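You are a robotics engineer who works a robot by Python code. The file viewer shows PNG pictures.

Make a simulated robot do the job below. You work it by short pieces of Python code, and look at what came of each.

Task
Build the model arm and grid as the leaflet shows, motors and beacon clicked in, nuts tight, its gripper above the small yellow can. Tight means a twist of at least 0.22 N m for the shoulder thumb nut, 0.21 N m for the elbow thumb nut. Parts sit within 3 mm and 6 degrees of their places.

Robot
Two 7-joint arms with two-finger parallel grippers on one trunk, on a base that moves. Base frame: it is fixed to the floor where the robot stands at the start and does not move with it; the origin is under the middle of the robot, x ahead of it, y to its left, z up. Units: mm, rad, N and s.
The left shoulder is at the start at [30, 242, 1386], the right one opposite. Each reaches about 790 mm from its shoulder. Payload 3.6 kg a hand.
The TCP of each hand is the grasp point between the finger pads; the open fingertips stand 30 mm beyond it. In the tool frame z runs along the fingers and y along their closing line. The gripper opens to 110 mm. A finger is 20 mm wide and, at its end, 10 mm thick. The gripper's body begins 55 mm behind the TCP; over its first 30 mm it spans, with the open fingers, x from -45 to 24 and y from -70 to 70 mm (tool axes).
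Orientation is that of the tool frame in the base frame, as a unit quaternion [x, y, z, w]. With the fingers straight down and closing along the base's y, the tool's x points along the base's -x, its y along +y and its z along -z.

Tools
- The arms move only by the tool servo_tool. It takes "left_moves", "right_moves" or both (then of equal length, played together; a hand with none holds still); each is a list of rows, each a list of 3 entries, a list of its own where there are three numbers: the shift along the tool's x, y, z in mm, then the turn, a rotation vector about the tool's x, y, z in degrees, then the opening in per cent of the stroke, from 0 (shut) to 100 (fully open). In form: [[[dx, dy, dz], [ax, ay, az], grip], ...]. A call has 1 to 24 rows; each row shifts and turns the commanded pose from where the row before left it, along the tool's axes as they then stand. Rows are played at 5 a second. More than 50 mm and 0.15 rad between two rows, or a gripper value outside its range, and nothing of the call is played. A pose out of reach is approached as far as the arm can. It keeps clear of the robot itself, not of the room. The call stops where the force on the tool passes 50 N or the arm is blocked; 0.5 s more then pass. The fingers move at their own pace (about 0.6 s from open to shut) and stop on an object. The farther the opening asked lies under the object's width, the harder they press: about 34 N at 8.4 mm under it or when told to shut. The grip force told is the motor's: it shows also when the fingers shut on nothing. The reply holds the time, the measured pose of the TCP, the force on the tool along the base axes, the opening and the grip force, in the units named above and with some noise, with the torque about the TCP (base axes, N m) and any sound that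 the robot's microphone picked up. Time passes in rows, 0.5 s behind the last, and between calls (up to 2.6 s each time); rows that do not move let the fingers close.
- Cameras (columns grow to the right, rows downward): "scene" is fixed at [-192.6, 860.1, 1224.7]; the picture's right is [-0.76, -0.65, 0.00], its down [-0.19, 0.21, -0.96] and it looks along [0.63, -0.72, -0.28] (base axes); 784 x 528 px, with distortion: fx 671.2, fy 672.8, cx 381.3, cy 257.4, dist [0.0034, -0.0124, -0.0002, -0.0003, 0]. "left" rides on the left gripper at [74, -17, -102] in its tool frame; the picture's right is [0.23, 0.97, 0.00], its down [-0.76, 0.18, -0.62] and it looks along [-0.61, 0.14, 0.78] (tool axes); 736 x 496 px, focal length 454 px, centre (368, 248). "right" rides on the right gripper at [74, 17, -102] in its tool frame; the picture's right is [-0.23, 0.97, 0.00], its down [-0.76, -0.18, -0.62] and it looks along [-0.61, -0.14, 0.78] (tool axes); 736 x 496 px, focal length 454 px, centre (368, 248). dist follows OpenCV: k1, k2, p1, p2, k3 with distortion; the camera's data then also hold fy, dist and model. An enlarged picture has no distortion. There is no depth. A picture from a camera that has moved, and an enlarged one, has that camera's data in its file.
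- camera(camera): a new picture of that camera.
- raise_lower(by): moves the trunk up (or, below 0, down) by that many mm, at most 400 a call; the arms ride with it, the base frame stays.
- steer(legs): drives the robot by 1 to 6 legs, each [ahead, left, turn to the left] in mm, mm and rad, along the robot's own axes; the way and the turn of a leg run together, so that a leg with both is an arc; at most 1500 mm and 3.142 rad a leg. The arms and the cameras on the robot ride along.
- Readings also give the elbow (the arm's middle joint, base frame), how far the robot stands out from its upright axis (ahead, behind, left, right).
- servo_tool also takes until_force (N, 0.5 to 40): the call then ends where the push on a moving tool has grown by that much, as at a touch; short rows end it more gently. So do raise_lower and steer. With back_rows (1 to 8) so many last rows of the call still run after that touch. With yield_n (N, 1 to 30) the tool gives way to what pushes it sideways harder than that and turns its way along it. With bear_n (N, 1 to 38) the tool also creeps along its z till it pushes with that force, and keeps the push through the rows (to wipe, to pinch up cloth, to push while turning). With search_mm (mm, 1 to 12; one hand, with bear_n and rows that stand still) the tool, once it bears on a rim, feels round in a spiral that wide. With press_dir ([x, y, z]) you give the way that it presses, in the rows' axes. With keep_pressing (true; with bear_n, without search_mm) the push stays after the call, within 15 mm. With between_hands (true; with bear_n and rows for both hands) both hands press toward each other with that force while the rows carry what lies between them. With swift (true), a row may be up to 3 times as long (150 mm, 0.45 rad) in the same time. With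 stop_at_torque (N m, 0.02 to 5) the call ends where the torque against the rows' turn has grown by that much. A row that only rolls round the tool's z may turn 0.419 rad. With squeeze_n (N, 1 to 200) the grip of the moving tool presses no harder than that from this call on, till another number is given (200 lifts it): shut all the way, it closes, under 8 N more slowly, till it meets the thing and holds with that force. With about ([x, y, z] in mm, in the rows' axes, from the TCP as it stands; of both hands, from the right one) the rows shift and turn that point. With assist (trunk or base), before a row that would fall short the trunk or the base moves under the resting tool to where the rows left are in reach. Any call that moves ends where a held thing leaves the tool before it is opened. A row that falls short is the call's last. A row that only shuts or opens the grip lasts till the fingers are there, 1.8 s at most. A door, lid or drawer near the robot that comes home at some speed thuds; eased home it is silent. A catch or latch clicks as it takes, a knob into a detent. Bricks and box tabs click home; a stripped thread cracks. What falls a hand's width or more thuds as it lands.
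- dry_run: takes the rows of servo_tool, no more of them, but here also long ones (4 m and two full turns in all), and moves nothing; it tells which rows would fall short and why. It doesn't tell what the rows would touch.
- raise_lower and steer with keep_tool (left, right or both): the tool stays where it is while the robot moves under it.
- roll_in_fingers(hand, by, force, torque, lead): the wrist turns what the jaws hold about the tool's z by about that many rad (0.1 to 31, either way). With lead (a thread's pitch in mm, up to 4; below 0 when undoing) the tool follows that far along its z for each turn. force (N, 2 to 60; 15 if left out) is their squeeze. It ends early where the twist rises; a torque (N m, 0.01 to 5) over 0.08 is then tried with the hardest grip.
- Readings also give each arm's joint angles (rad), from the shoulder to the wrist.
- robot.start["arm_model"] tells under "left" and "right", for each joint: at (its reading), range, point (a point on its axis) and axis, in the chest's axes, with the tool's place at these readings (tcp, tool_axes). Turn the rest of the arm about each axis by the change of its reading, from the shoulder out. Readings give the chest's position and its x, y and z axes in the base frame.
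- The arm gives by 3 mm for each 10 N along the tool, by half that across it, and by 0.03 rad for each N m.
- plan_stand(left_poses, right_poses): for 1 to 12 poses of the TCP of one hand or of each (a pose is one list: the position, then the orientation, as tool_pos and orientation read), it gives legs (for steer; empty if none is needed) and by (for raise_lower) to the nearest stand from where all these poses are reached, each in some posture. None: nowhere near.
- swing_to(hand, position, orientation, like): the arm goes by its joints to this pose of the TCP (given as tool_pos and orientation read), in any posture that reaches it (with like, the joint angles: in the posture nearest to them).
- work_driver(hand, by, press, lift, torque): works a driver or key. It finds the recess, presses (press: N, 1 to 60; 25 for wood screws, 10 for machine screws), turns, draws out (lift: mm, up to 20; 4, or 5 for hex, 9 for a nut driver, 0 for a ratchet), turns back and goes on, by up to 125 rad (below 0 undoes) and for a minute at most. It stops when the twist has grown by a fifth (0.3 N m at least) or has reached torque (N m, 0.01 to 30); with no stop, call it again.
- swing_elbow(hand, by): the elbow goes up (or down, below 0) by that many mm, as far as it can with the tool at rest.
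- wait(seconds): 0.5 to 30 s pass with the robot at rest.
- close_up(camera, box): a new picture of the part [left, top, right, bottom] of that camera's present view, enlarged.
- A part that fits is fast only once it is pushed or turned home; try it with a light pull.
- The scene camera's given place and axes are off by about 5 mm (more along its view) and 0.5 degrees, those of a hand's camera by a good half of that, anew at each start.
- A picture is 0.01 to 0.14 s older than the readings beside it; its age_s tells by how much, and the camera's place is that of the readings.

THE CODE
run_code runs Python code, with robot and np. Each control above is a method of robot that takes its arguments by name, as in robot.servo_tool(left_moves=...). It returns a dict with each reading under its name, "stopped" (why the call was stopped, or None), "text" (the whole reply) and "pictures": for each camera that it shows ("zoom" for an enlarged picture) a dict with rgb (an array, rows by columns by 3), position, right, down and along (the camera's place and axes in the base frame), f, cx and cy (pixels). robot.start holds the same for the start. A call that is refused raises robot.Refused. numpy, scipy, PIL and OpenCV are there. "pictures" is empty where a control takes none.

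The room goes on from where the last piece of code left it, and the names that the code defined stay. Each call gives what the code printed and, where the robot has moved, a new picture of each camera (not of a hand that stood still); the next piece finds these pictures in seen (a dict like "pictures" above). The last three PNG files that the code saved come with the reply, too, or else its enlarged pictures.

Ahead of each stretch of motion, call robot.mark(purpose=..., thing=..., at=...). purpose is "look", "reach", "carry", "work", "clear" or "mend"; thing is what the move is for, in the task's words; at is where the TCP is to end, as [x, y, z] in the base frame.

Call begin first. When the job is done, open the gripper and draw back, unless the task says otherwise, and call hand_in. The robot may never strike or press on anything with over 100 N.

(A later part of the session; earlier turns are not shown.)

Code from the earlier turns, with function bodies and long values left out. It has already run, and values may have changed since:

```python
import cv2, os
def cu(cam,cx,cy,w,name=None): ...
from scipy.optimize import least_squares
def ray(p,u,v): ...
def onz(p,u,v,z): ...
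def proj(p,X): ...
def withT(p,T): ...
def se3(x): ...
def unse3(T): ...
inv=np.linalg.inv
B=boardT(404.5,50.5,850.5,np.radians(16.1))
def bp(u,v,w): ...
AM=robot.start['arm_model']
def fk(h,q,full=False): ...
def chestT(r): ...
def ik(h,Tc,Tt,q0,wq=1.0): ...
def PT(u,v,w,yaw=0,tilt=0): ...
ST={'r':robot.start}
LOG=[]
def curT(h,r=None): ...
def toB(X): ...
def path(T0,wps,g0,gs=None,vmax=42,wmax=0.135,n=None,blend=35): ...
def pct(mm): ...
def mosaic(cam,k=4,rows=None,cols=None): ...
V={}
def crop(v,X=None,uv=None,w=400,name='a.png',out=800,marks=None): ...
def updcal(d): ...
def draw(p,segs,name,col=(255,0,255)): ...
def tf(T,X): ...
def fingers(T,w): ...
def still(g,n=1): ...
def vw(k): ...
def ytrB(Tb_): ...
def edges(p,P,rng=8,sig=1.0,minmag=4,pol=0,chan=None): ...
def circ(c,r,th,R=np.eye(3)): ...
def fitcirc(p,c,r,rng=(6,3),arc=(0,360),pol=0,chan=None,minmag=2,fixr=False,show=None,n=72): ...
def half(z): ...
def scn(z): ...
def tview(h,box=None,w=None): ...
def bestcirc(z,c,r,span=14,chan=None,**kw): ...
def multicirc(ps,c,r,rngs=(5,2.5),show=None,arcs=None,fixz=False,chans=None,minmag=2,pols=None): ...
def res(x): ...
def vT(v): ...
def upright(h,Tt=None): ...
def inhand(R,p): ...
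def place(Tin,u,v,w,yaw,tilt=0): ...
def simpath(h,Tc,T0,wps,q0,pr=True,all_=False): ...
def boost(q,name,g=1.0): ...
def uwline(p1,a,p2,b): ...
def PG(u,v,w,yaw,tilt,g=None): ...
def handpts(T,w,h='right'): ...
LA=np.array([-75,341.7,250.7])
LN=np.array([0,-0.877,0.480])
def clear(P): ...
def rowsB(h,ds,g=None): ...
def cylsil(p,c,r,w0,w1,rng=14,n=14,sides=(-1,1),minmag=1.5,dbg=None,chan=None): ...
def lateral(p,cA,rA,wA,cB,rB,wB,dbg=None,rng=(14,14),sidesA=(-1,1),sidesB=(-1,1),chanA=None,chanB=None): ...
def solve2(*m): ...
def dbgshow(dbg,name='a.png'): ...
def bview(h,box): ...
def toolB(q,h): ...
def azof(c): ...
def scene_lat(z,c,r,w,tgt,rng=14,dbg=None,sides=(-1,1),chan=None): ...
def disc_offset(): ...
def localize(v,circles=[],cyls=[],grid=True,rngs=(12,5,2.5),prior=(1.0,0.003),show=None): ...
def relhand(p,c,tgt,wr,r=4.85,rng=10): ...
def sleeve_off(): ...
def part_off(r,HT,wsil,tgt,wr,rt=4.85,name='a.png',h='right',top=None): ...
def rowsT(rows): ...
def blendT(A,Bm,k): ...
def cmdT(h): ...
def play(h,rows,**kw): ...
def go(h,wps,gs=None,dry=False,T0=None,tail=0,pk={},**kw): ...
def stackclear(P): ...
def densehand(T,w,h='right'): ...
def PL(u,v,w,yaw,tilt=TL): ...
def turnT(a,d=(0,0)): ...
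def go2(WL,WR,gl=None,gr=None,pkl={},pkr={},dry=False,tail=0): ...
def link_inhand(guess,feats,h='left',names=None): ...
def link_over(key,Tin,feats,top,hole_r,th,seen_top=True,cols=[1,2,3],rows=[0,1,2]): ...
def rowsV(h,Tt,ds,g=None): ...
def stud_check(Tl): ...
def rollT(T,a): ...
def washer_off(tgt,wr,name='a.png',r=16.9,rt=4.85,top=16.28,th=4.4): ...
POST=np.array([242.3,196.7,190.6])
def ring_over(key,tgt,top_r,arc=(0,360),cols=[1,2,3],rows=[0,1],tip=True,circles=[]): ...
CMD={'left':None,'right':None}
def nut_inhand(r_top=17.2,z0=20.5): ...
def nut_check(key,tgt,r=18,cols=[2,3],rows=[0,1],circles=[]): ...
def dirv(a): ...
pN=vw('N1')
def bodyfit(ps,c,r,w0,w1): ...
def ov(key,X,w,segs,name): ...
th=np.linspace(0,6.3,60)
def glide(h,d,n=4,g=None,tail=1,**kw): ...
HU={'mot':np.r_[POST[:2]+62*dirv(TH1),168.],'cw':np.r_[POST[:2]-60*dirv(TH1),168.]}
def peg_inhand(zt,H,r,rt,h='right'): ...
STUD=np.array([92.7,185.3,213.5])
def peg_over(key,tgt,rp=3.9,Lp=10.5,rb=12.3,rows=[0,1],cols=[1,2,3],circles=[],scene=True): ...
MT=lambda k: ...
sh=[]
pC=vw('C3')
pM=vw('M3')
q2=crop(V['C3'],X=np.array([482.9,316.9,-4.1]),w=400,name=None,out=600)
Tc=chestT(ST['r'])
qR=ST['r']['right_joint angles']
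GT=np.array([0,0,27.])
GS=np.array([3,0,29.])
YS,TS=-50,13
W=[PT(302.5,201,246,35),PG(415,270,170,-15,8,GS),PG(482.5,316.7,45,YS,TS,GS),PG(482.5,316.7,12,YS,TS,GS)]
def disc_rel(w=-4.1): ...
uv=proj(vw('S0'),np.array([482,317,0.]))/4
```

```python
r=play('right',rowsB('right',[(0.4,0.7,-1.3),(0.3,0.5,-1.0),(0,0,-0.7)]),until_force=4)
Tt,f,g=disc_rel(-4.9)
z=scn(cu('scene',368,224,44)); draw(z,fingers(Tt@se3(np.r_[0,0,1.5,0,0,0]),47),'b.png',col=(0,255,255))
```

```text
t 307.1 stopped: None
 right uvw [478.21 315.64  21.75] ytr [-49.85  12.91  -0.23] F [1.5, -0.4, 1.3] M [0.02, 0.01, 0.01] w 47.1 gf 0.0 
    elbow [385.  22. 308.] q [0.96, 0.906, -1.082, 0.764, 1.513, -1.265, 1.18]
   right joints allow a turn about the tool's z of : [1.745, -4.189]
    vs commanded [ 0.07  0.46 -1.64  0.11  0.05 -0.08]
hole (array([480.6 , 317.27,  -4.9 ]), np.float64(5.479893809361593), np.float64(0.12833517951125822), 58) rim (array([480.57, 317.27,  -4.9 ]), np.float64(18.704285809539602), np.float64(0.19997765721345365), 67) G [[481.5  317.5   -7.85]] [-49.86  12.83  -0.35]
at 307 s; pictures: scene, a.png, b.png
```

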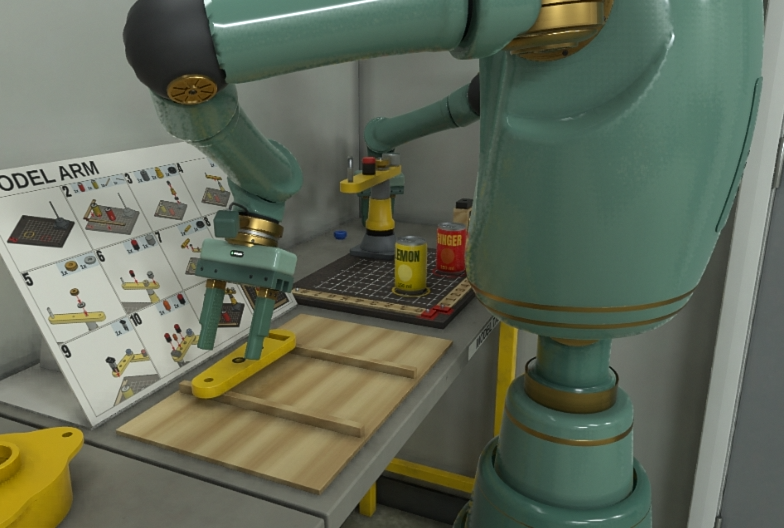

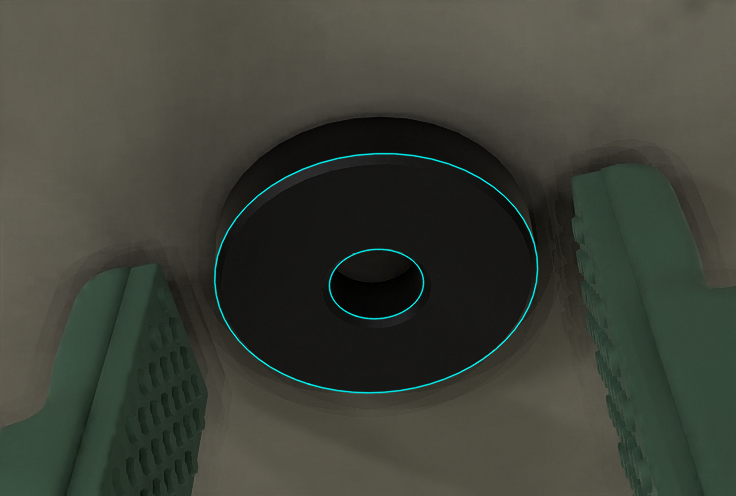

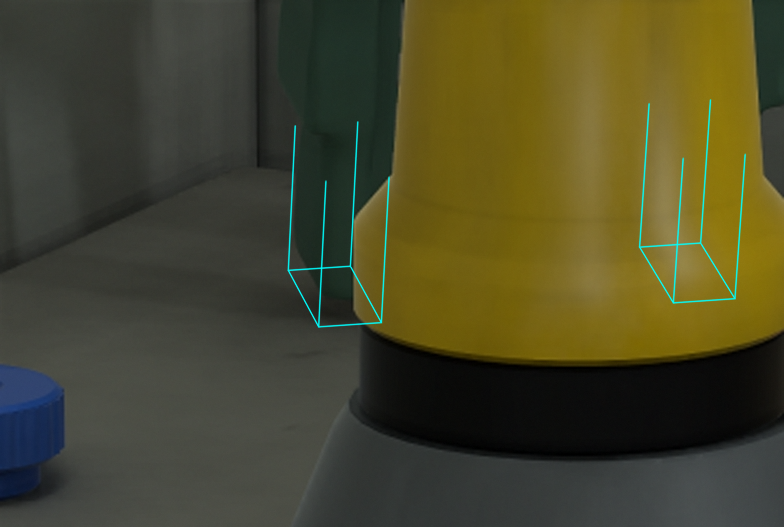

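```python
r=play('right',rowsB('right',[(0,0,-0.6),(0,0,-0.5)]),until_force=3)
q0_=tview('right',(368,170,260)); Rup=upright('right')
r=play('right',still(pct(29),2))
robot.mark(purpose='carry',thing='small black disc',at=PG(92.7,185.3,225,30,TS,GS)[:3,3].tolist())
def flat_inhand(guess,r_out,r_in,H,h='right',box=(368,170,260),span=0,name='a.png'):
    """pose of a ring's top face in the tool from its rim and hole (size known), and its lower rim"""
    q=tview(h,box); T=guess.copy(); A=np.linspace(0,2*np.pi,72)
    for rg in (16,6,3):
        D=[]
        for c,r_,a in (((0,0,0),r_out,A),((0,0,0),r_in,A),((0,0,H),r_out,np.linspace(-0.9,0.9,30))):
            e,nn,ii=edges(q,tf(T,circ(c,r_,a)),rg,minmag=0.5); D.append((circ(c,r_,a)[ii],e,nn))
        def res(x):
            Tx=T@se3(x); y=unse3(inv(guess)@Tx); return np.concatenate([((proj(q,tf(Tx,P))-e)*nn).sum(1) for P,e,nn in D if len(e)>1]+[y[3:]/0.01,y[:3]/3])
        s=least_squares(res,np.zeros(6),loss='cauchy',f_scale=.5,x_scale=[1,1,1,.003,.003,.003]); T=T@se3(s.x)
    draw(q,[tf(T,circ(c,r_,A)) for c,r_ in(((0,0,0),r_out),((0,0,0),r_in),((0,0,H),r_out))],name,col=(0,255,255)); print('in hand',T[:3,3],'change',unse3(inv(guess)@T)*np.r_[1,1,1,57.3,57.3,57.3],np.median(np.abs(s.fun)).round(2)); return T
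r=play('right',rowsB('right',[(-1,-1,6),(-2,-2,14)]))
Tin=flat_inhand(inhand(Rup,[3.5,0,26.5]),19,5.55,6.3)
```

```text
t 307.8 stopped: None
 right uvw [478.83 315.26  20.25] ytr [-49.85  12.91  -0.23] F [-0.1, 0.6, -0.2] M [-0.03, -0.02, 0.03] w 47.1 gf 0.0 
    elbow [386.  25. 310.] q [0.958, 0.901, -1.08, 0.756, 1.511, -1.258, 1.175]
   right joints allow a turn about the tool's z of : [1.745, -4.189]
    vs commanded [-0.08 -0.35 -0.79  0.08  0.04 -0.06]
t 309.2 stopped: None
 right uvw [478.64 315.31  20.05] ytr [-49.85  12.91  -0.23] F [0.1, -0.4, -0.5] M [0.01, -0.01, -0.01] w 36.1 gf 27.1 
    elbow [387.  24. 311.] q [0.956, 0.901, -1.08, 0.756, 1.511, -1.26, 1.173]
   left_mean force : [0.11, 0.1, 0.22]
   right_mean force : [0.08, 0.2, 0.01]
   right joints allow a turn about the tool's z of : [1.745, -4.189]
    vs commanded [ 0.09 -0.09 -0.42  0.06  0.03 -0.05]
t 310.0 stopped: None
 right uvw [474.41 312.46  39.35] ytr [-49.85  12.91  -0.23] F [-0.4, 0.1, -0.4] M [0.03, -0.01, 0.05] w 36.1 gf 26.9 
    elbow [401.  10. 320.] q [0.958, 0.965, -1.077, 0.88, 1.525, -1.321, 1.253]
   right joints allow a turn about the tool's z of : [1.745, -4.189]
    vs commanded [ 1.04  0.86  0.17  0.05  0.02 -0.04]
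in hand [ 1.1  -1.48 30.86] change [-3.31 -1.5   3.71 -0.34 -4.07  0.01] 0.86
at 310 s; pictures: scene, right, a.png
```

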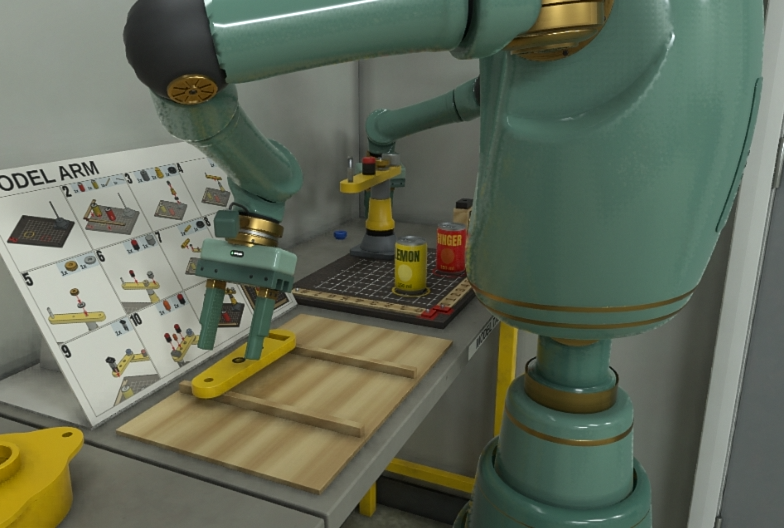

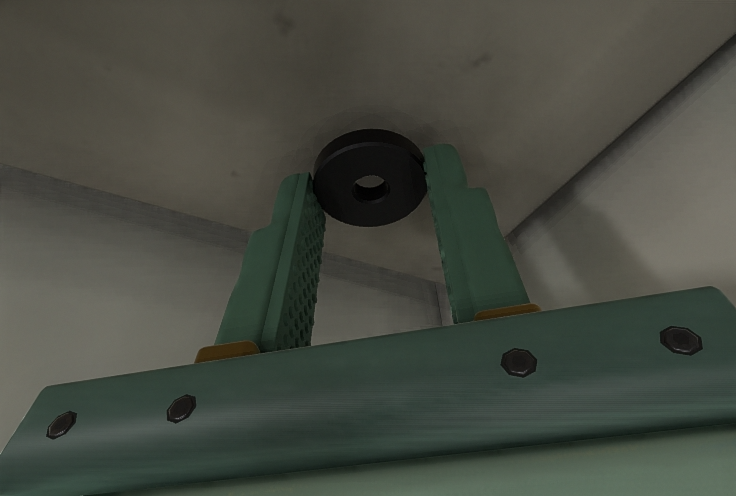

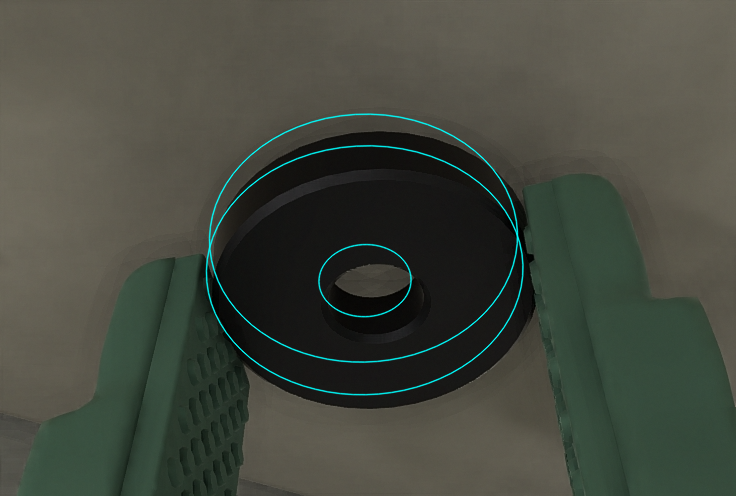

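```python
q=tview('right',(368,170,260)); o,d=ray(q,374,294); 
for zz_ in (24,25.5,27): print(o+d*(zz_-o[2])/d[2])
g0=inhand(Rup,o+d*(25.3-o[2])/d[2])
def flat_inhand(guess,r_out,r_in,H,h='right',box=(368,170,260),name='a.png',rgs=(6,4,2.5),pr=0.02,freer=False):
    """pose of a ring's top face in the tool from its rim and hole, and its lower rim"""
    q=tview(h,box); T=guess.copy(); A=np.linspace(0,2*np.pi,72); R_=np.array([r_out,r_in,H],float)
    def cs(R_): return (((0,0,0),R_[0],A),((0,0,0),R_[1],A),((0,0,R_[2]),R_[0],np.linspace(-0.9,0.9,30)))
    for rg in rgs:
        D=[]
        for c,r_,a in cs(R_):
            e,nn,ii=edges(q,tf(T,circ(c,r_,a)),rg,minmag=0.5); D.append((ii,e,nn))
        def res(x):
            Tx=T@se3(x[:6]); y=unse3(inv(guess)@Tx)
            return np.concatenate([((proj(q,tf(Tx,circ(c,r_,a[ii])))-e)*nn).sum(1) for (c,r_,a),(ii,e,nn) in zip(cs(x[6:]),D) if len(e)>1]+[y[3:]/pr,y[:3]/3,(x[6:]-[r_out,r_in,H])/[0.01,.3,.3]])
        s=least_squares(res,np.r_[np.zeros(6),R_],loss='cauchy',f_scale=.5,x_scale=[1,1,1,.003,.003,.003,1,1,1]); T=T@se3(s.x[:6]); R_=s.x[6:]
    draw(q,[tf(T,circ(c,r_,A)) for c,r_,_ in cs(R_)],name,col=(0,255,255)); print('in hand',T[:3,3],'change',unse3(inv(guess)@T)*np.r_[1,1,1,57.3,57.3,57.3],R_,np.median(np.abs(s.fun)).round(2)); return T
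Tin=flat_inhand(g0,18.9,5.55,6.6)
```

```text
[ 3.12  0.12 24.  ]
[ 2.24 -0.07 25.5 ]
[ 1.36 -0.27 27.  ]
in hand [ 1.9   0.01 24.71] change [-0.31  0.07 -0.68 -0.02 -0.12 -0.03] [18.9   5.6   6.35] 0.16
at 310 s; pictures: a.png
```

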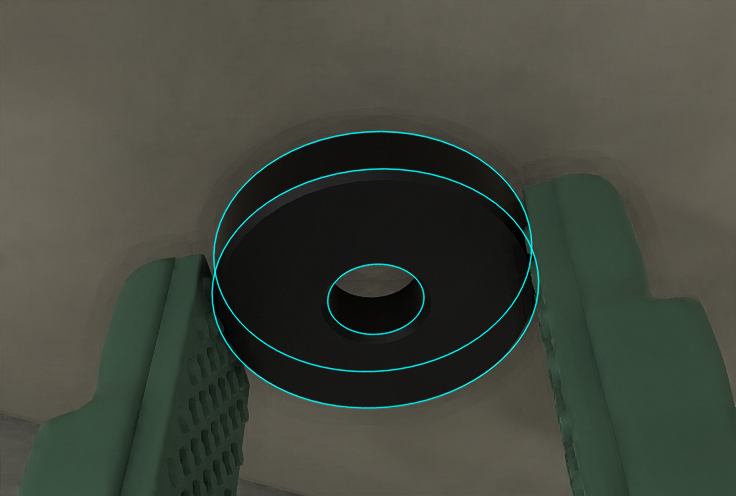

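```python
def segd(P,a,b):
    a=np.array(a,float);b=np.array(b,float); t=np.clip((P-a)@(b-a)/((b-a)@(b-a)),0,1); return np.linalg.norm(P-a-t[:,None]*(b-a),axis=1)
def cyld(P,c,r,w0,w1): return np.hypot(np.maximum(np.hypot(P[:,0]-c[0],P[:,1]-c[1])-r,0),np.maximum(np.maximum(P[:,2]-w1,w0-P[:,2]),0))
def bard(P,a,b,r,w0,w1): return np.hypot(np.maximum(segd(P[:,:2],a[:2],b[:2])-r,0),np.maximum(np.maximum(P[:,2]-w1,w0-P[:,2]),0))
OBS={'link':lambda P:bard(P,STUD,HU['cw'],20.5,152,168),'mot':lambda P:cyld(P,HU['mot'],12.5,168,200),'cw':lambda P:cyld(P,HU['cw'],18,168,192),'nut':lambda P:cyld(P,POST,18,168,191),'stud':lambda P:cyld(P,STUD,5,168,214),'col':lambda P:cyld(P,POST,45,0,152),'wallR':lambda P:569-P[:,0],'wallB':lambda P:407-P[:,1],'stand':lambda P:bard(P,(418,82),(446,82),20,0,83),'cans':lambda P:np.minimum(cyld(P,(50.4,50.8),27,0,88),cyld(P,(177.3,24.7),27,0,88)),'leaf':lambda P:np.hypot(np.maximum(P[:,0]+75,0),np.maximum((P-LA)@LN,0))}
def check(h,W,w,extra=None,T0=None,skip=()):
    Ts,_=path(cmdT(h) if T0 is None else T0,W,0,vmax=12,wmax=0.04); out={}
    for T in Ts:
        P=densehand(T,w,h)
        if extra is not None: P=np.r_[P,tf(T,extra)]
        P=tf(inv(B),P)
        for k,f in OBS.items():
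            if k not in skip: out[k]=min(out.get(k,1e9),f(P).min())
    print(h,{k:round(float(v)) for k,v in out.items() if v<60})
YD=25
W=[place(Tin,462,308,110,-50),place(Tin,400,295,240,-30),place(Tin,200,245,262,10),place(Tin,*STUD[:2],245,YD),place(Tin,*STUD[:2],226,YD)]
check('right',W,37,tf(Tin,circ((0,0,7),19,th))); r=go('right',W,dry=True)
```

```text
right {'link': 45, 'mot': 46, 'cw': 43, 'stud': 15, 'wallR': 31, 'wallB': 27}
16 rows; every row is in reach
at 310 s; pictures: scene
```

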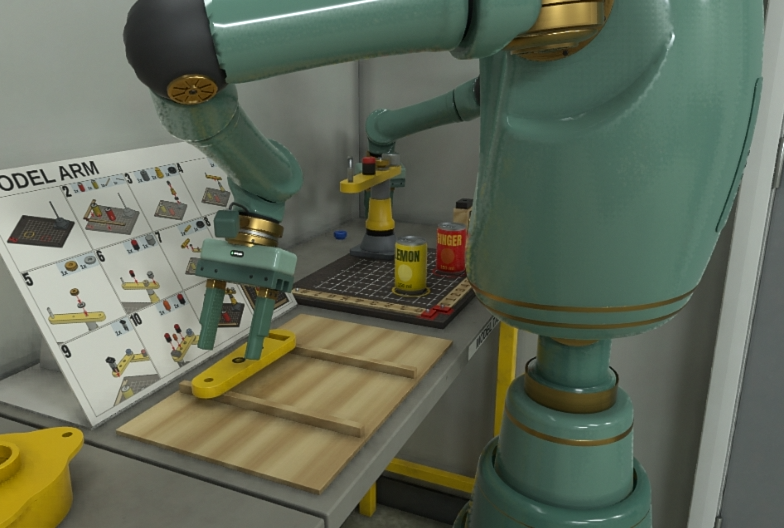

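```python
r=go('right',W,tail=1)
def flat_over(key,tgt,r_out,r_in,H,rows=[0,1],cols=[1,2,3],refit=True,tip=True):
    global Tin
    V[key]=mosaic('right',rows=rows,cols=cols); Tt=localize(V[key])
    if refit: Tin=flat_inhand(Tin,r_out,r_in,H,rgs=(4,2.5),pr=0.01)
    Tp=Tt@Tin; c=Tp[:3,3]; print('part',c,ytrB(Tp),'offset by grid',c-tgt)
    if tip:
        q=half(withT(cu('right',368,170,260),V[key]['T']))
        try: g=fitcirc(q,tgt,3.97,(10,4,3),fixr=True,minmag=3); print('  tip seen',g[0],g[2:])
        except Exception as e: print(e)
    uv=proj(vw('S0'),c-[0,0,8])/4; z=scn(cu('scene',uv[0],uv[1],66))
    try:
        m=scene_lat(z,c,r_out,(c[2]-H+1,c[2]-1),tgt,rng=8); print('   predicted',m[0]@(c-tgt)[:2]); scene_lat(z,tgt,4.85,(tgt[2]-32,tgt[2]-22),tgt,rng=8)
    except Exception as e: print(e)
    draw(z,[tf(Tp,circ((0,0,0),r_out,th)),tf(Tp,circ((0,0,H),r_out,th)),circ(tgt,3.97,th)],'b.png',col=(0,255,255))
    return Tt,c
Tt,c=flat_over('D1',STUD,18.9,5.6,6.35)
```

```text
t 313.5 stopped: None
 right uvw [ 92.84 180.94 249.73] ytr [25.   12.88 -0.36] F [0.0, -0.5, -1.2] M [0.01, 0.01, -0.02] w 36.1 gf 26.8 
    elbow [380.  57. 375.] q [1.316, 0.895, -1.187, 2.229, 1.984, -2.047, 1.593]
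   right joints allow a turn about the tool's z of : [1.396, -4.887]
    vs commanded [ 0.55  1.62  0.67  0.1  -0.08 -0.03]
grid pts 0 fix [-0.  0.  0.  0. -0.  0.] med nan tcp [ 94.6  181.23 248.9 ] [25.13 12.81 -0.56]
in hand [ 1.91  0.01 24.68] change [ 0.01 -0.   -0.03  0.01 -0.01 -0.01] [18.9   5.6   6.34] 0.14
part [ 93.27 184.6  224.42] [25.09  0.02 -0.31] offset by grid [ 0.57 -0.7  10.92]
  tip seen [ 92.68 185.31 213.5 ] (np.float64(0.21443943205816965), 11)
   scene radius 18.81 offset -0.93
   predicted -0.8853645989543525
   scene radius 4.84 offset 0.19
at 314 s; pictures: scene, right, a.png, b.png
```

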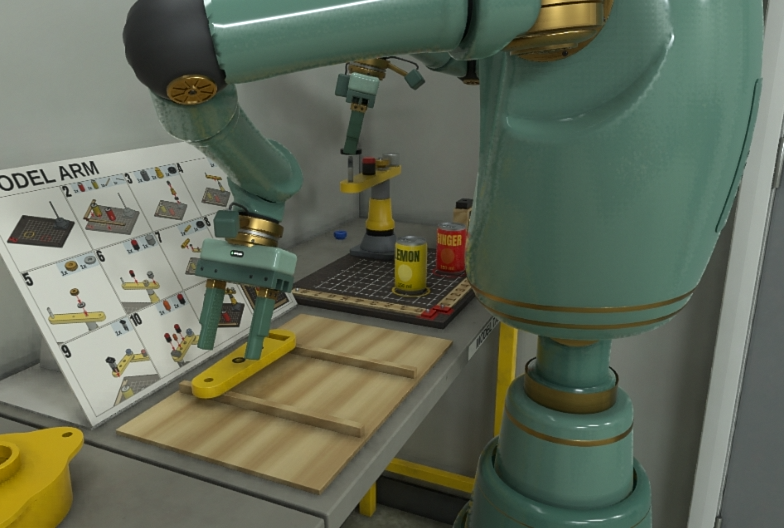

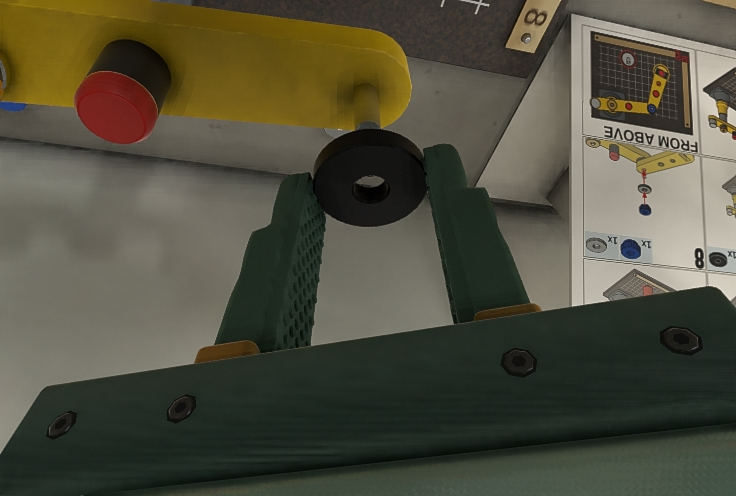

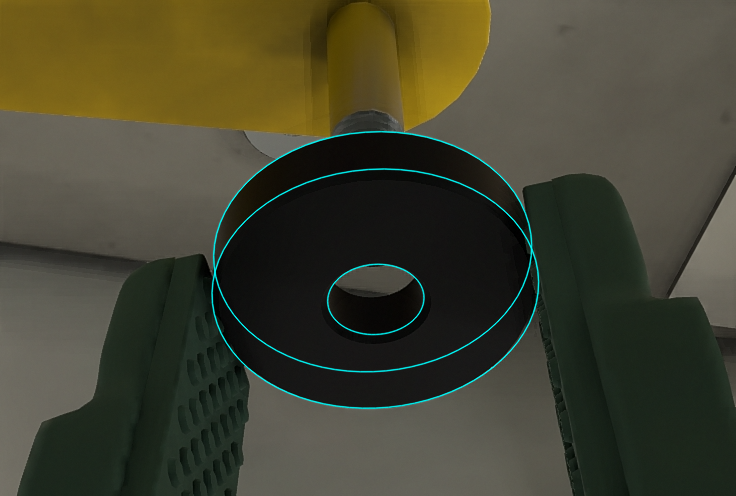

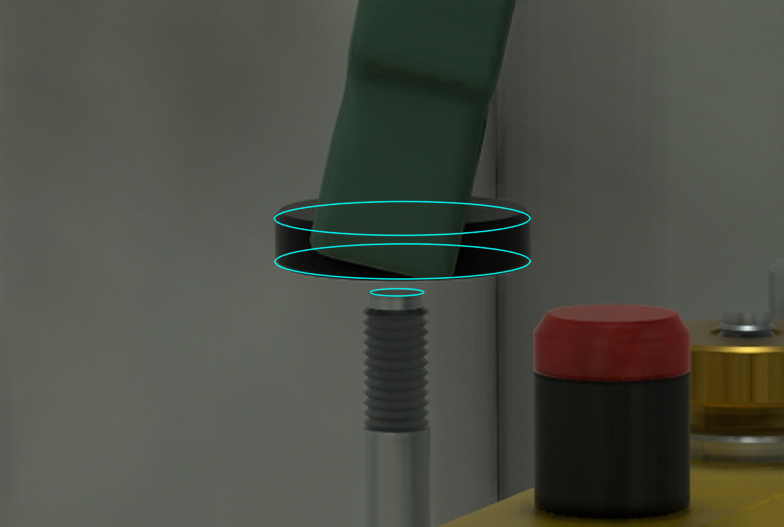

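```python
def rel_over(tgt,r_out,H,wr,wsc,h='right',rt=4.85,box=(368,130,356),Tpart=None):
    Tn=Tin if Tpart is None else Tpart
    q=bview(h,box); Tp=toolB(q,h)@Tn; c=Tp[:3,3]; dbg=[]
    b,hb=cylsil(q,tgt,rt,*wr,rng=14,dbg=dbg); o=q['position']; d=c[:2]-o[:2]; m2=np.array([-np.sin(b),np.cos(b)]),np.linalg.norm(d)*((np.arctan2(d[1],d[0])-b+np.pi)%(2*np.pi)-np.pi)
    uv=proj(vw('S0'),c-[0,0,12])/4; z=scn(cu('scene',uv[0],uv[1],66))
    m1=scene_lat(z,c,r_out,(c[2]-H+1,c[2]-1),tgt,rng=14,dbg=dbg); m0=scene_lat(z,tgt,rt,wsc,tgt,rng=8,dbg=dbg); m1=(m1[0],m1[1]-m0[1])
    dbgshow(dbg,'a.png'); off=solve2(m1,m2); print(' part',c,ytrB(Tp),'hand lateral',round(m2[1],2),'rod r',round(hb*np.linalg.norm(tgt[:2]-o[:2]),2),'offset',off); return off,c
off,c=rel_over(STUD,18.9,6.35,(171,186),(175,190))
```

```text
scene radius 18.83 offset -0.92
   scene radius 4.83 offset 0.2
 part [ 92.47 184.45 224.8 ] [25.09  0.02 -0.31] hand lateral -0.29 rod r 4.92 offset [ 0.57 -0.97]
at 314 s; pictures: a.png
```

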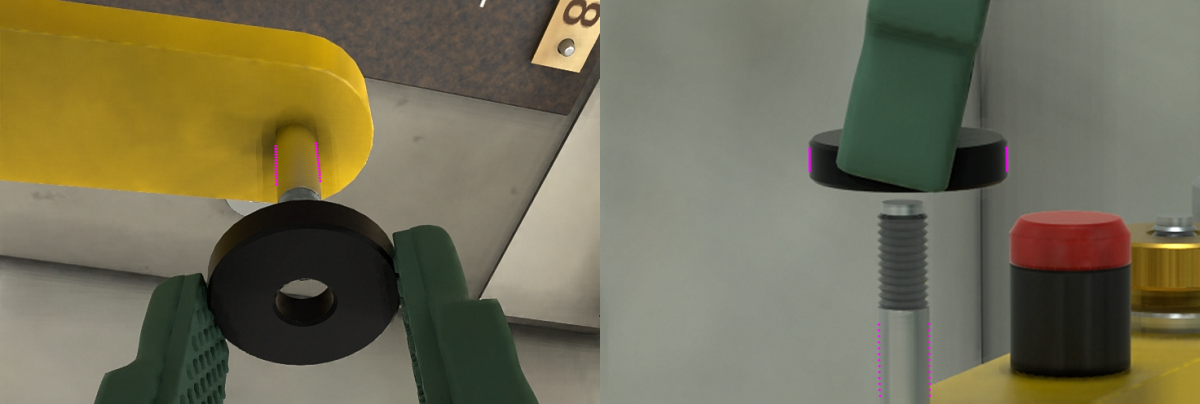

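```python
r=play('right',rowsB('right',[(-0.5,0.85,-1.3),(0,0,-2),(0,0,-2.5),(0,0,-3),(0,0,-4),(0,0,-4),(0,0,-3),(0,0,-2.5),(0,0,-2.5),(0,0,-3),(0,0,-4.5),(0,0,-5),(0,0,-5),(0,0,-3.5),(0,0,-2)]),until_force=4)
Tt=inv(B)@curT('right'); print((Tt@Tin)[:3,3]); uv=proj(vw('S0'),STUD-[0,0,25])/4; z=scn(cu('scene',uv[0],uv[1],66,'b.png'))
```

```text
t 316.2 stopped: stopped in row 11 (right hand): the force on the tool changed by as much as was asked; the commanded pose now lies on the row's line, as far along as the tool got
 right uvw [ 93.08 182.23 224.33] ytr [25.01 12.73 -0.43] F [-0.2, -0.7, -1.5] M [-0.02, 0.03, -0.01] w 36.1 gf 26.8 
    elbow [380.  54. 357.] q [1.248, 0.89, -1.196, 2.217, 1.89, -2.004, 1.557]
   right joints allow a turn about the tool's z of : [1.396, -4.887]
   stopped in row 11 (right hand) : the force on the tool changed by as much as was asked; the commanded pose now lies on the row's line, as far along as the tool got
[ 91.73 185.54 199.84]
at 316 s; pictures: scene, right, b.png
```

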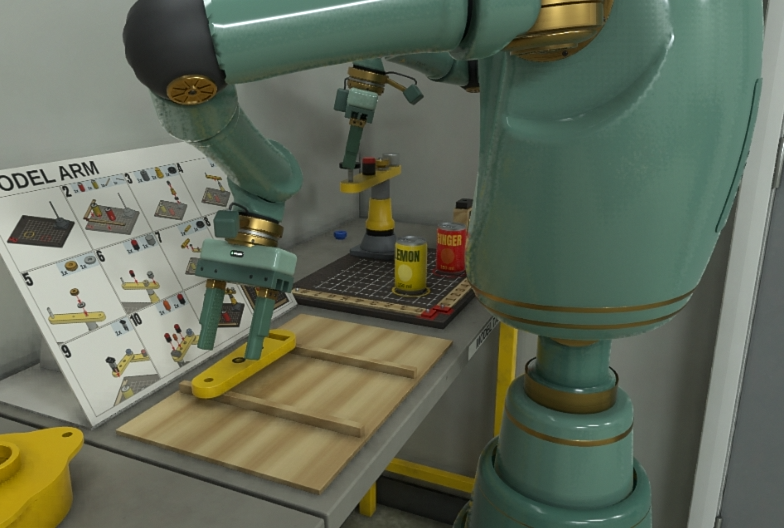

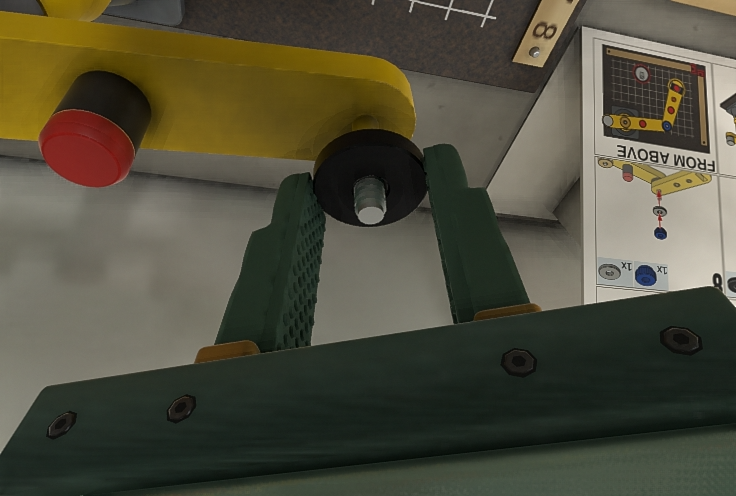

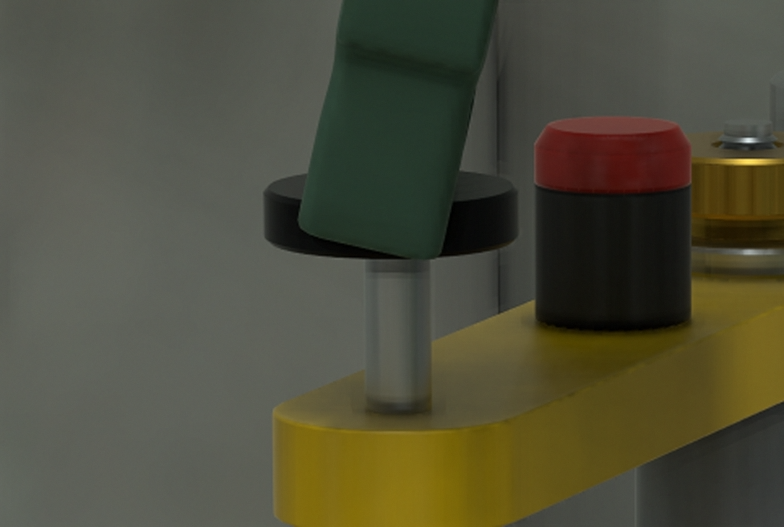

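```python
def on_stud(tgt,r_out,H,wsc,h='right',Tpart=None,rt=4.85,sil=True):
    Tn=Tin if Tpart is None else Tpart
    q=bview(h,(368,180,260)); Tp=toolB(q,h)@Tn; c=Tp[:3,3]; sh=[]
    f=bestcirc(q,np.r_[c[:2],tgt[2]],3.97,span=22,show=sh,fixr=True,minmag=4); o=q['position']; b=np.arctan2(*(f[0]-o)[1::-1]); d=c[:2]-o[:2]
    m2=np.array([-np.sin(b),np.cos(b)]),np.linalg.norm(d)*((np.arctan2(d[1],d[0])-b+np.pi)%(2*np.pi)-np.pi)
    uv=proj(vw('S0'),c-[0,0,8])/4; z=scn(cu('scene',uv[0],uv[1],66)); dbg=[(q,proj(q,circ(f[0],3.97,th)))]
    m1=scene_lat(z,c,r_out,(c[2]-H+1,c[2]-1),tgt,rng=14,dbg=dbg); m0=scene_lat(z,tgt,rt,wsc,tgt,rng=8,dbg=dbg); m1=(m1[0],m1[1]-m0[1])
    dbgshow(dbg,'a.png'); off=solve2(m1,m2); print(' part',c,ytrB(Tp),'tip seen',f[0],'direct',(c-f[0])[:2],'hand lateral',round(m2[1],2),'offset',off); return off,c
Tin=flat_inhand(Tin,18.9,5.6,6.35,rgs=(4,2.5),pr=0.01)
off,c=on_stud(STUD,18.9,6.35,(172,186))
```

```text
in hand [ 1.82 -0.03 24.86] change [-0.12 -0.04  0.16  0.06 -0.08 -0.01] [18.9   5.65  6.36] 0.2
   scene radius 18.89 offset 1.05
   scene radius 4.81 offset 0.1
 part [ 92.02 185.57 199.88] [24.9  -0.05 -0.3 ] tip seen [ 92.91 184.11 213.5 ] direct [-0.89  1.46] hand lateral 0.49 offset [-0.69  0.71]
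at 316 s; pictures: a.png
```

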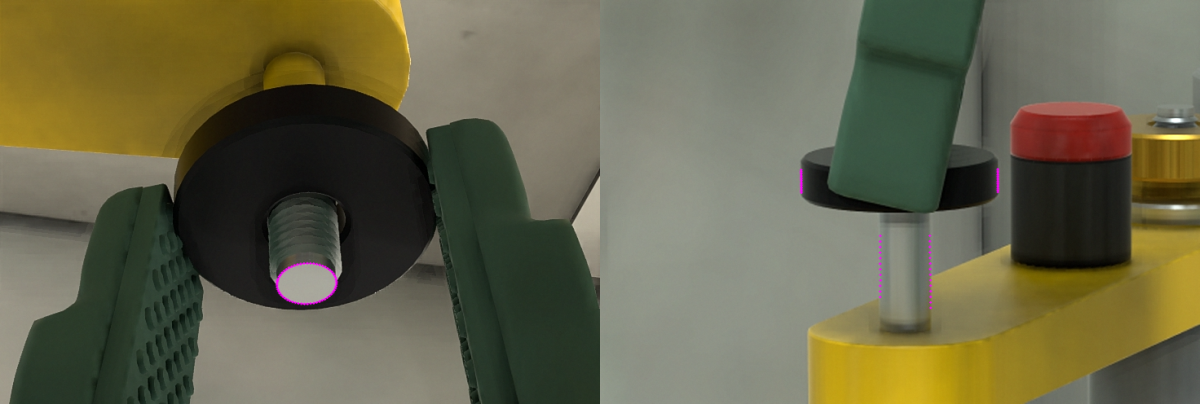

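```python
r=play('right',rowsB('right',[(0.55,-0.6,0.2),(0,0,-1),(0,0,-2),(0,0,-4),(0,0,-5),(0,0,-5),(0,0,-4),(0,0,-2),(0,0,-1.3)]),until_force=4)
Tt=inv(B)@curT('right'); print((Tt@Tin)[:3,3]); uv=proj(vw('S0'),STUD-[0,0,25])/4; z=scn(cu('scene',uv[0],uv[1],66,'b.png'))
```

```text
t 318.2 stopped: None
 right uvw [ 93.65 181.34 201.03] ytr [25.01 12.73 -0.43] F [0.7, -0.5, -0.5] M [-0.03, -0.01, -0.03] w 36.1 gf 26.7 
    elbow [378.  48. 345.] q [1.18, 0.888, -1.203, 2.206, 1.799, -1.96, 1.52]
   right joints allow a turn about the tool's z of : [1.396, -4.887]
    vs commanded [ 0.08  0.1  -0.84  0.    0.    0.  ]
[ 92.28 184.79 176.38]
at 318 s; pictures: scene, right, b.png
```

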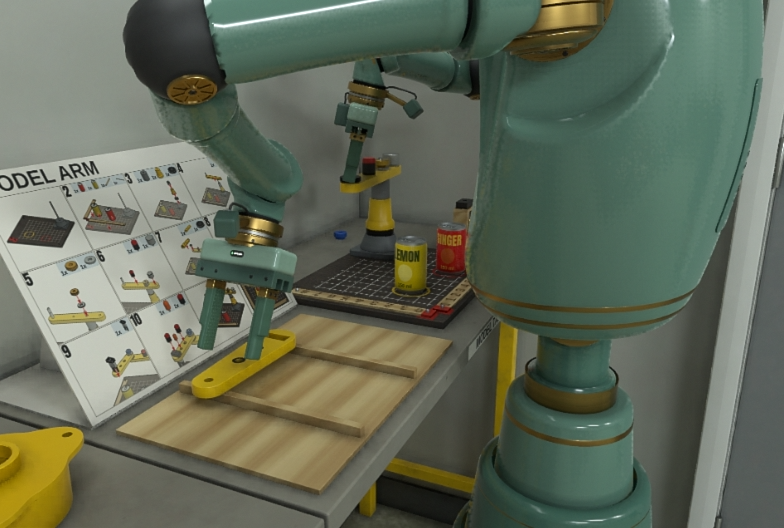

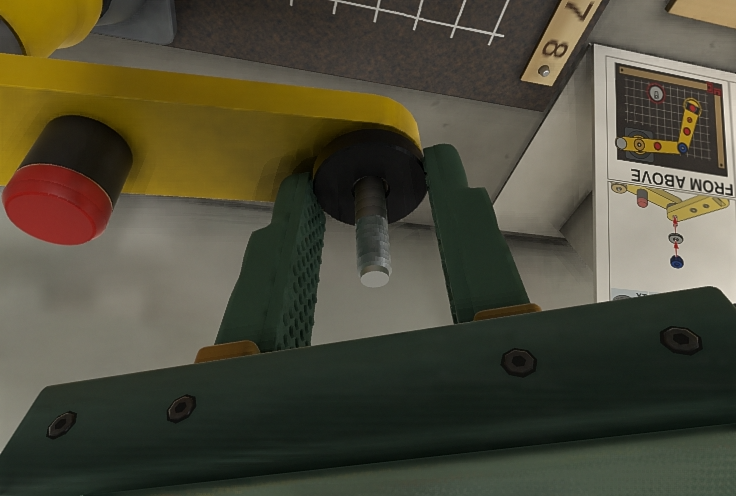

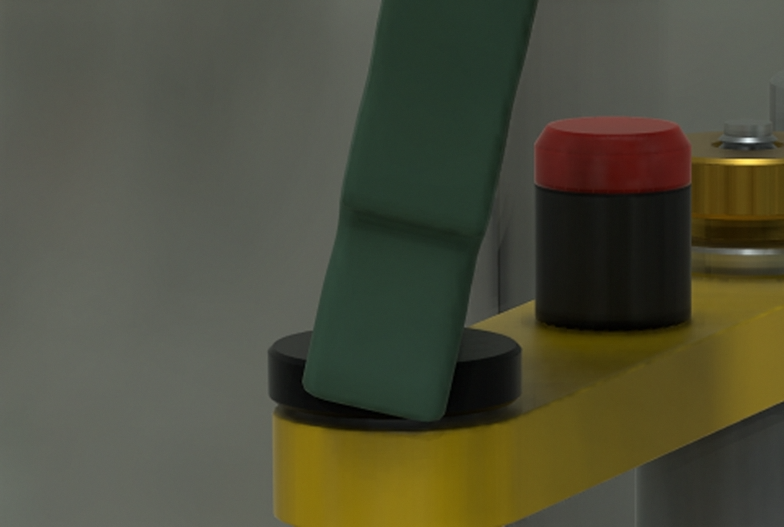

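```python
pM=vw('M3')
for P in [(20,224),(200,238),(520,262),(590,270)]: print(onz(pM,P[0]*4,P[1]*4,-12))
Tc=chestT(ST['r']); qR=ST['r']['right_joint angles']
def armpts(h,Tc,q):
    pts=fk(h,np.array(q),True)[1]; return np.array([toB((Tc@np.r_[p,1])[:3]) for p in pts])
def armclear(h,Tc,q,skip=('wallR','wallB')):
    A=armpts(h,Tc,q); P=np.r_[np.linspace(A[3],A[4],5),np.linspace(A[4],A[5],12),np.linspace(A[5],A[6],3)]
    return {k:round(float(f(P).min())) for k,f in OBS.items() if f(P).min()<130 and k not in skip}
print(armpts('right',Tc,qR).round(),armclear('right',Tc,qR))
for yw in (90,):
    W=[PT(93,184,262,25),PT(85,300,255,70),PT(77.6,327.4,180,yw),PT(77.6,327.4,20.5,yw)]
    q_=simpath('right',Tc,curT('right'),W,qR,all_=True); print(armpts('right',Tc,q_).round(),armclear('right',Tc,q_)); check('right',W,48)
for l in LOG:
    if 'right_tool_pos' in l and toB(l['right_tool_pos'])[1]>280 and toB(l['right_tool_pos'])[2]<30: print(l['clock'],toB(l['right_tool_pos']).round(),toB(l['right_elbow']).round(),l['right_joint angles'])
```

```text
[492.96 399.17 -12.  ]
[325.39 395.99 -12.  ]
[  7.97 388.81 -12.  ]
[-66.53 390.72 -12.  ]
[[ 106. -177.  433.]
 [ 174. -171.  433.]
 [ 241. -112.  407.]
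 [ 380.   48.  345.]
 [ 297.   97.  354.]
 [ 110.  142.  386.]
 [ 105.  154.  332.]] {'stud': 122}
[ 93. 182. 218.] [ 1.22  0.86 -1.18  2.17  1.95 -2.07  1.57] 0.0 [373.  57. 352.]
[ 93. 186. 248.] [ 1.37  0.82 -1.23  2.07  2.2  -2.18  1.61] 0.0 [361.  74. 380.]
[ 92. 198. 261.] [ 1.43  0.78 -1.25  1.98  2.29 -2.23  1.52] 0.0 [352.  84. 392.]
[ 91. 217. 260.] [ 1.42  0.75 -1.24  1.9   2.29 -2.26  1.36] 0.0 [343.  89. 388.]
[ 89. 236. 259.] [ 1.41  0.71 -1.21  1.82  2.27 -2.28  1.19] 0.0 [333.  94. 384.]
[ 88. 255. 258.] [ 1.4   0.67 -1.19  1.73  2.25 -2.3   1.01] 0.0 [323.  99. 381.]
[ 87. 274. 257.] [ 1.39  0.63 -1.17  1.64  2.23 -2.31  0.84] 0.0 [312. 105. 378.]
[ 85. 292. 253.] [ 1.38  0.58 -1.14  1.54  2.2  -2.33  0.66] 0.0 [299. 110. 373.]
[ 83. 306. 238.] [ 1.34  0.54 -1.11  1.47  2.12 -2.32  0.47] 0.0 [288. 112. 361.]
[ 81. 316. 211.] [ 1.28  0.5  -1.08  1.4   2.02 -2.27  0.26] 0.0 [277. 111. 344.]
[ 78. 324. 181.] [ 1.22  0.47 -1.06  1.33  1.91 -2.2   0.06] 0.0 [267. 109. 328.]
[ 78. 327. 145.] [ 1.17  0.44 -1.06  1.28  1.79 -2.11 -0.07] 0.0 [260. 104. 311.]
[ 78. 327. 106.] [ 1.11  0.42 -1.07  1.22  1.69 -1.99 -0.17] 0.0 [255.  99. 295.]
[ 78. 327.  66.] [ 1.06  0.39 -1.09  1.13  1.59 -1.86 -0.27] 0.0 [246.  93. 281.]
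[ 78. 327.  34.] [ 1.04  0.36 -1.12  1.05  1.53 -1.76 -0.35] 0.0 [237.  91. 272.]
[ 78. 327.  20.] [ 1.03  0.35 -1.14  1.    1.51 -1.71 -0.39] 0.0 [232.  90. 269.]
right end q [ 1.03  0.35 -1.14  1.    1.51 -1.71 -0.39] max err 0.0 elbow [232.  90. 269.] max elbow u 373 max|q7| 1.61 max q4 2.17
[[ 106. -177.  433.]
 [ 174. -171.  433.]
 [ 199.  -96.  382.]
 [ 232.   90.  269.]
 [ 197.  175.  240.]
 [  78.  327.  210.]
 [  78.  327.  155.]] {'link': 64, 'mot': 34, 'cw': 103, 'nut': 59, 'stud': 72, 'col': 85}
right {'link': 6, 'mot': 35, 'stud': 18, 'wallB': 18}
62.5 [  1. 300.  19.] [271.  99. 321.] [1.312, 0.443, -2.033, 1.573, 0.485, -0.923, 1.899]
63.3 [  1. 301.  19.] [274.  98. 323.] [1.314, 0.443, -2.033, 1.573, 0.489, -0.923, 1.897]
109.3 [264. 302.  17.] [355.  60. 336.] [1.264, 0.756, -1.667, 1.138, 1.834, -1.34, 0.051]
110.5 [264. 304.  17.] [355.  62. 333.] [1.264, 0.754, -1.665, 1.133, 1.834, -1.342, 0.049]
146.2 [406. 324.  24.] [359.  65. 331.] [1.206, 0.812, -1.543, 0.668, 2.004, -1.365, 0.108]
147.4 [407. 323.  22.] [358.  61. 329.] [1.206, 0.801, -1.539, 0.648, 2.007, -1.367, 0.096]
306.1 [477. 314.  24.] [389.  22. 313.] [0.958, 0.916, -1.084, 0.787, 1.515, -1.272, 1.194]
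307.1 [478. 316.  22.] [385.  22. 308.] [0.96, 0.906, -1.082, 0.764, 1.513, -1.265, 1.18]
307.8 [479. 315.  20.] [386.  25. 310.] [0.958, 0.901, -1.08, 0.756, 1.511, -1.258, 1.175]
309.2 [479. 315.  20.] [387.  24. 311.] [0.956, 0.901, -1.08, 0.756, 1.511, -1.26, 1.173]
at 318 s; pictures: none, as the robot has not moved
```

```python
def ik_el(h,Tc,Tt,q0,elw):
    lo,hi=np.array(AM[h]['range']).T; G=inv(Tc)@Tt
    def res(q):
        T,pts=fk(h,q,True)[:2]; return np.r_[T[:3,3]-G[:3,3],200*cv2.Rodrigues(G[:3,:3].T@T[:3,:3])[0].ravel(),0.3*(toB((Tc@np.r_[pts[3],1])[:3])[2]-elw),0.1*(q-q0)]
    s=least_squares(res,np.clip(q0,lo+.031,hi-.031),bounds=(lo+.03,hi-.03)); return s.x,np.linalg.norm(res(s.x)[:6])
Tw=PT(77.6,327.4,20.5,-10); q_,_=ik('right',Tc,Tw,np.array([1.1,.4,-1.4,1.0,1.5,-1.6,1.3]),0.5)
for elw in (290,310,330,350,370,390):
    q_,e=ik_el('right',Tc,Tw,q_,elw); print(elw,q_,round(e,1),armpts('right',Tc,q_)[3].round(),armclear('right',Tc,q_))
W=[PT(93,184,262,25),PT(85,290,258,5),PT(77.6,327.4,215,-10),PT(77.6,327.4,20.5,-10)]; check('right',W[:],48)
check('right',W[-1:],48,T0=W[-2])
cu('scene',440,60,260,'a.png');
```

```text
290 [ 1.13  0.38 -1.35  1.    1.62 -1.59  1.36] 0.0 [238. 100. 290.] {'link': 76, 'mot': 49, 'cw': 106, 'nut': 70, 'stud': 80, 'col': 98}
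310 [ 1.22  0.39 -1.55  1.    1.73 -1.48  1.35] 0.0 [240. 109. 310.] {'link': 88, 'mot': 62, 'cw': 115, 'nut': 83, 'stud': 87, 'col': 110}
330 [ 1.31  0.38 -1.75  1.    1.85 -1.36  1.32] 0.0 [237. 118. 330.] {'link': 98, 'mot': 75, 'cw': 128, 'nut': 98, 'stud': 93, 'col': 121}
350 [ 1.4   0.36 -1.95  1.    1.97 -1.25  1.29] 0.0 [231. 126. 350.] {'link': 106, 'mot': 88, 'nut': 113, 'stud': 98}
370 [ 1.49  0.31 -2.16  1.    2.11 -1.13  1.23] 0.0 [220. 132. 370.] {'link': 113, 'mot': 100, 'nut': 128, 'stud': 102}
390 [ 1.57  0.24 -2.38  1.    2.3  -1.    1.14] 0.0 [203. 138. 390.] {'link': 119, 'mot': 112, 'stud': 105}
right {'link': 6, 'mot': 35, 'stud': 18, 'wallB': 25}
right {'link': 27, 'stud': 42, 'wallB': 25}
at 318 s; pictures: a.png
```

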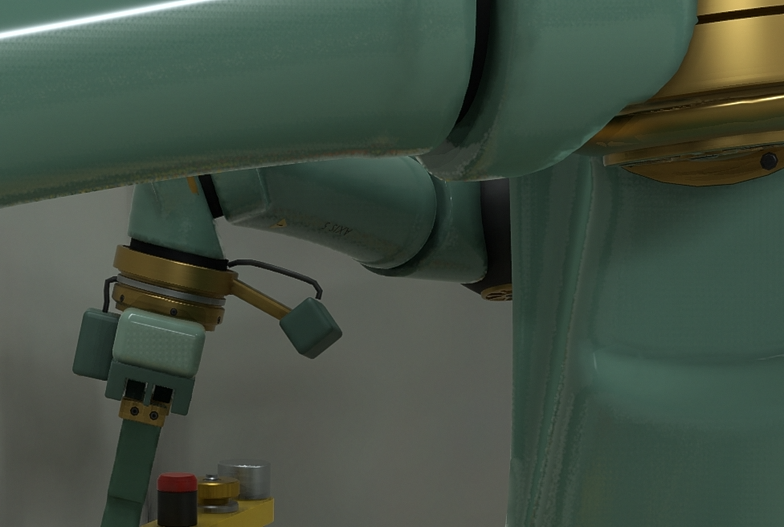

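```python
z=scn(cu('scene',440,60,260)); A=armpts('right',Tc,qR); draw(z,[A[2:],np.array([A[4],A[4]-[0,0,50]]),np.array([(A[4]+A[5])/2,(A[4]+A[5])/2-[0,0,50]])],'b.png',col=(0,255,255))
r=play('right',rowsB('right',[(0,0,-0.7)])+still(pct(46),1))
robot.mark(purpose='reach',thing='washer',at=list(bp(77.6,327.4,20.5)))
W=[PT(94,181,262,25,10),PT(85,290,258,5),PT(77.6,327.4,205,-10),PT(77.6,327.4,130,-10)]
r=go('right',W,[pct(46)]*4); print(armclear('right',chestT(r),r['right_joint angles']))
```

```text
t 319.0 stopped: None
 right uvw [ 92.26 181.95 200.03] ytr [25.15 12.75 -0.7 ] F [-0.7, 0.1, -0.2] M [-0.02, 0.01, 0.03] w 46.1 gf 0.1 
    elbow [378.  48. 345.] q [1.178, 0.888, -1.204, 2.208, 1.794, -1.958, 1.522]
   right joints allow a turn about the tool's z of : [1.396, -4.887]
    vs commanded [-0.98  1.08 -0.1   0.24 -0.02 -0.13]
t 321.6 stopped: None
 right uvw [ 76.12 326.42 130.88] ytr [-10.19   0.02   0.26] F [-0.4, -0.6, -0.2] M [0.0, -0.04, 0.0] w 46.1 gf 0.0 
    elbow [271. 112. 336.] q [1.267, 0.49, -1.302, 1.267, 1.834, -1.878, 1.602]
   right joints allow a turn about the tool's z of : [1.396, -4.538]
    vs commanded [ 1.22  1.29 -0.88 -0.26 -0.02  0.19]
{'mot': 125}
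at 322 s; pictures: scene, right, b.png
```

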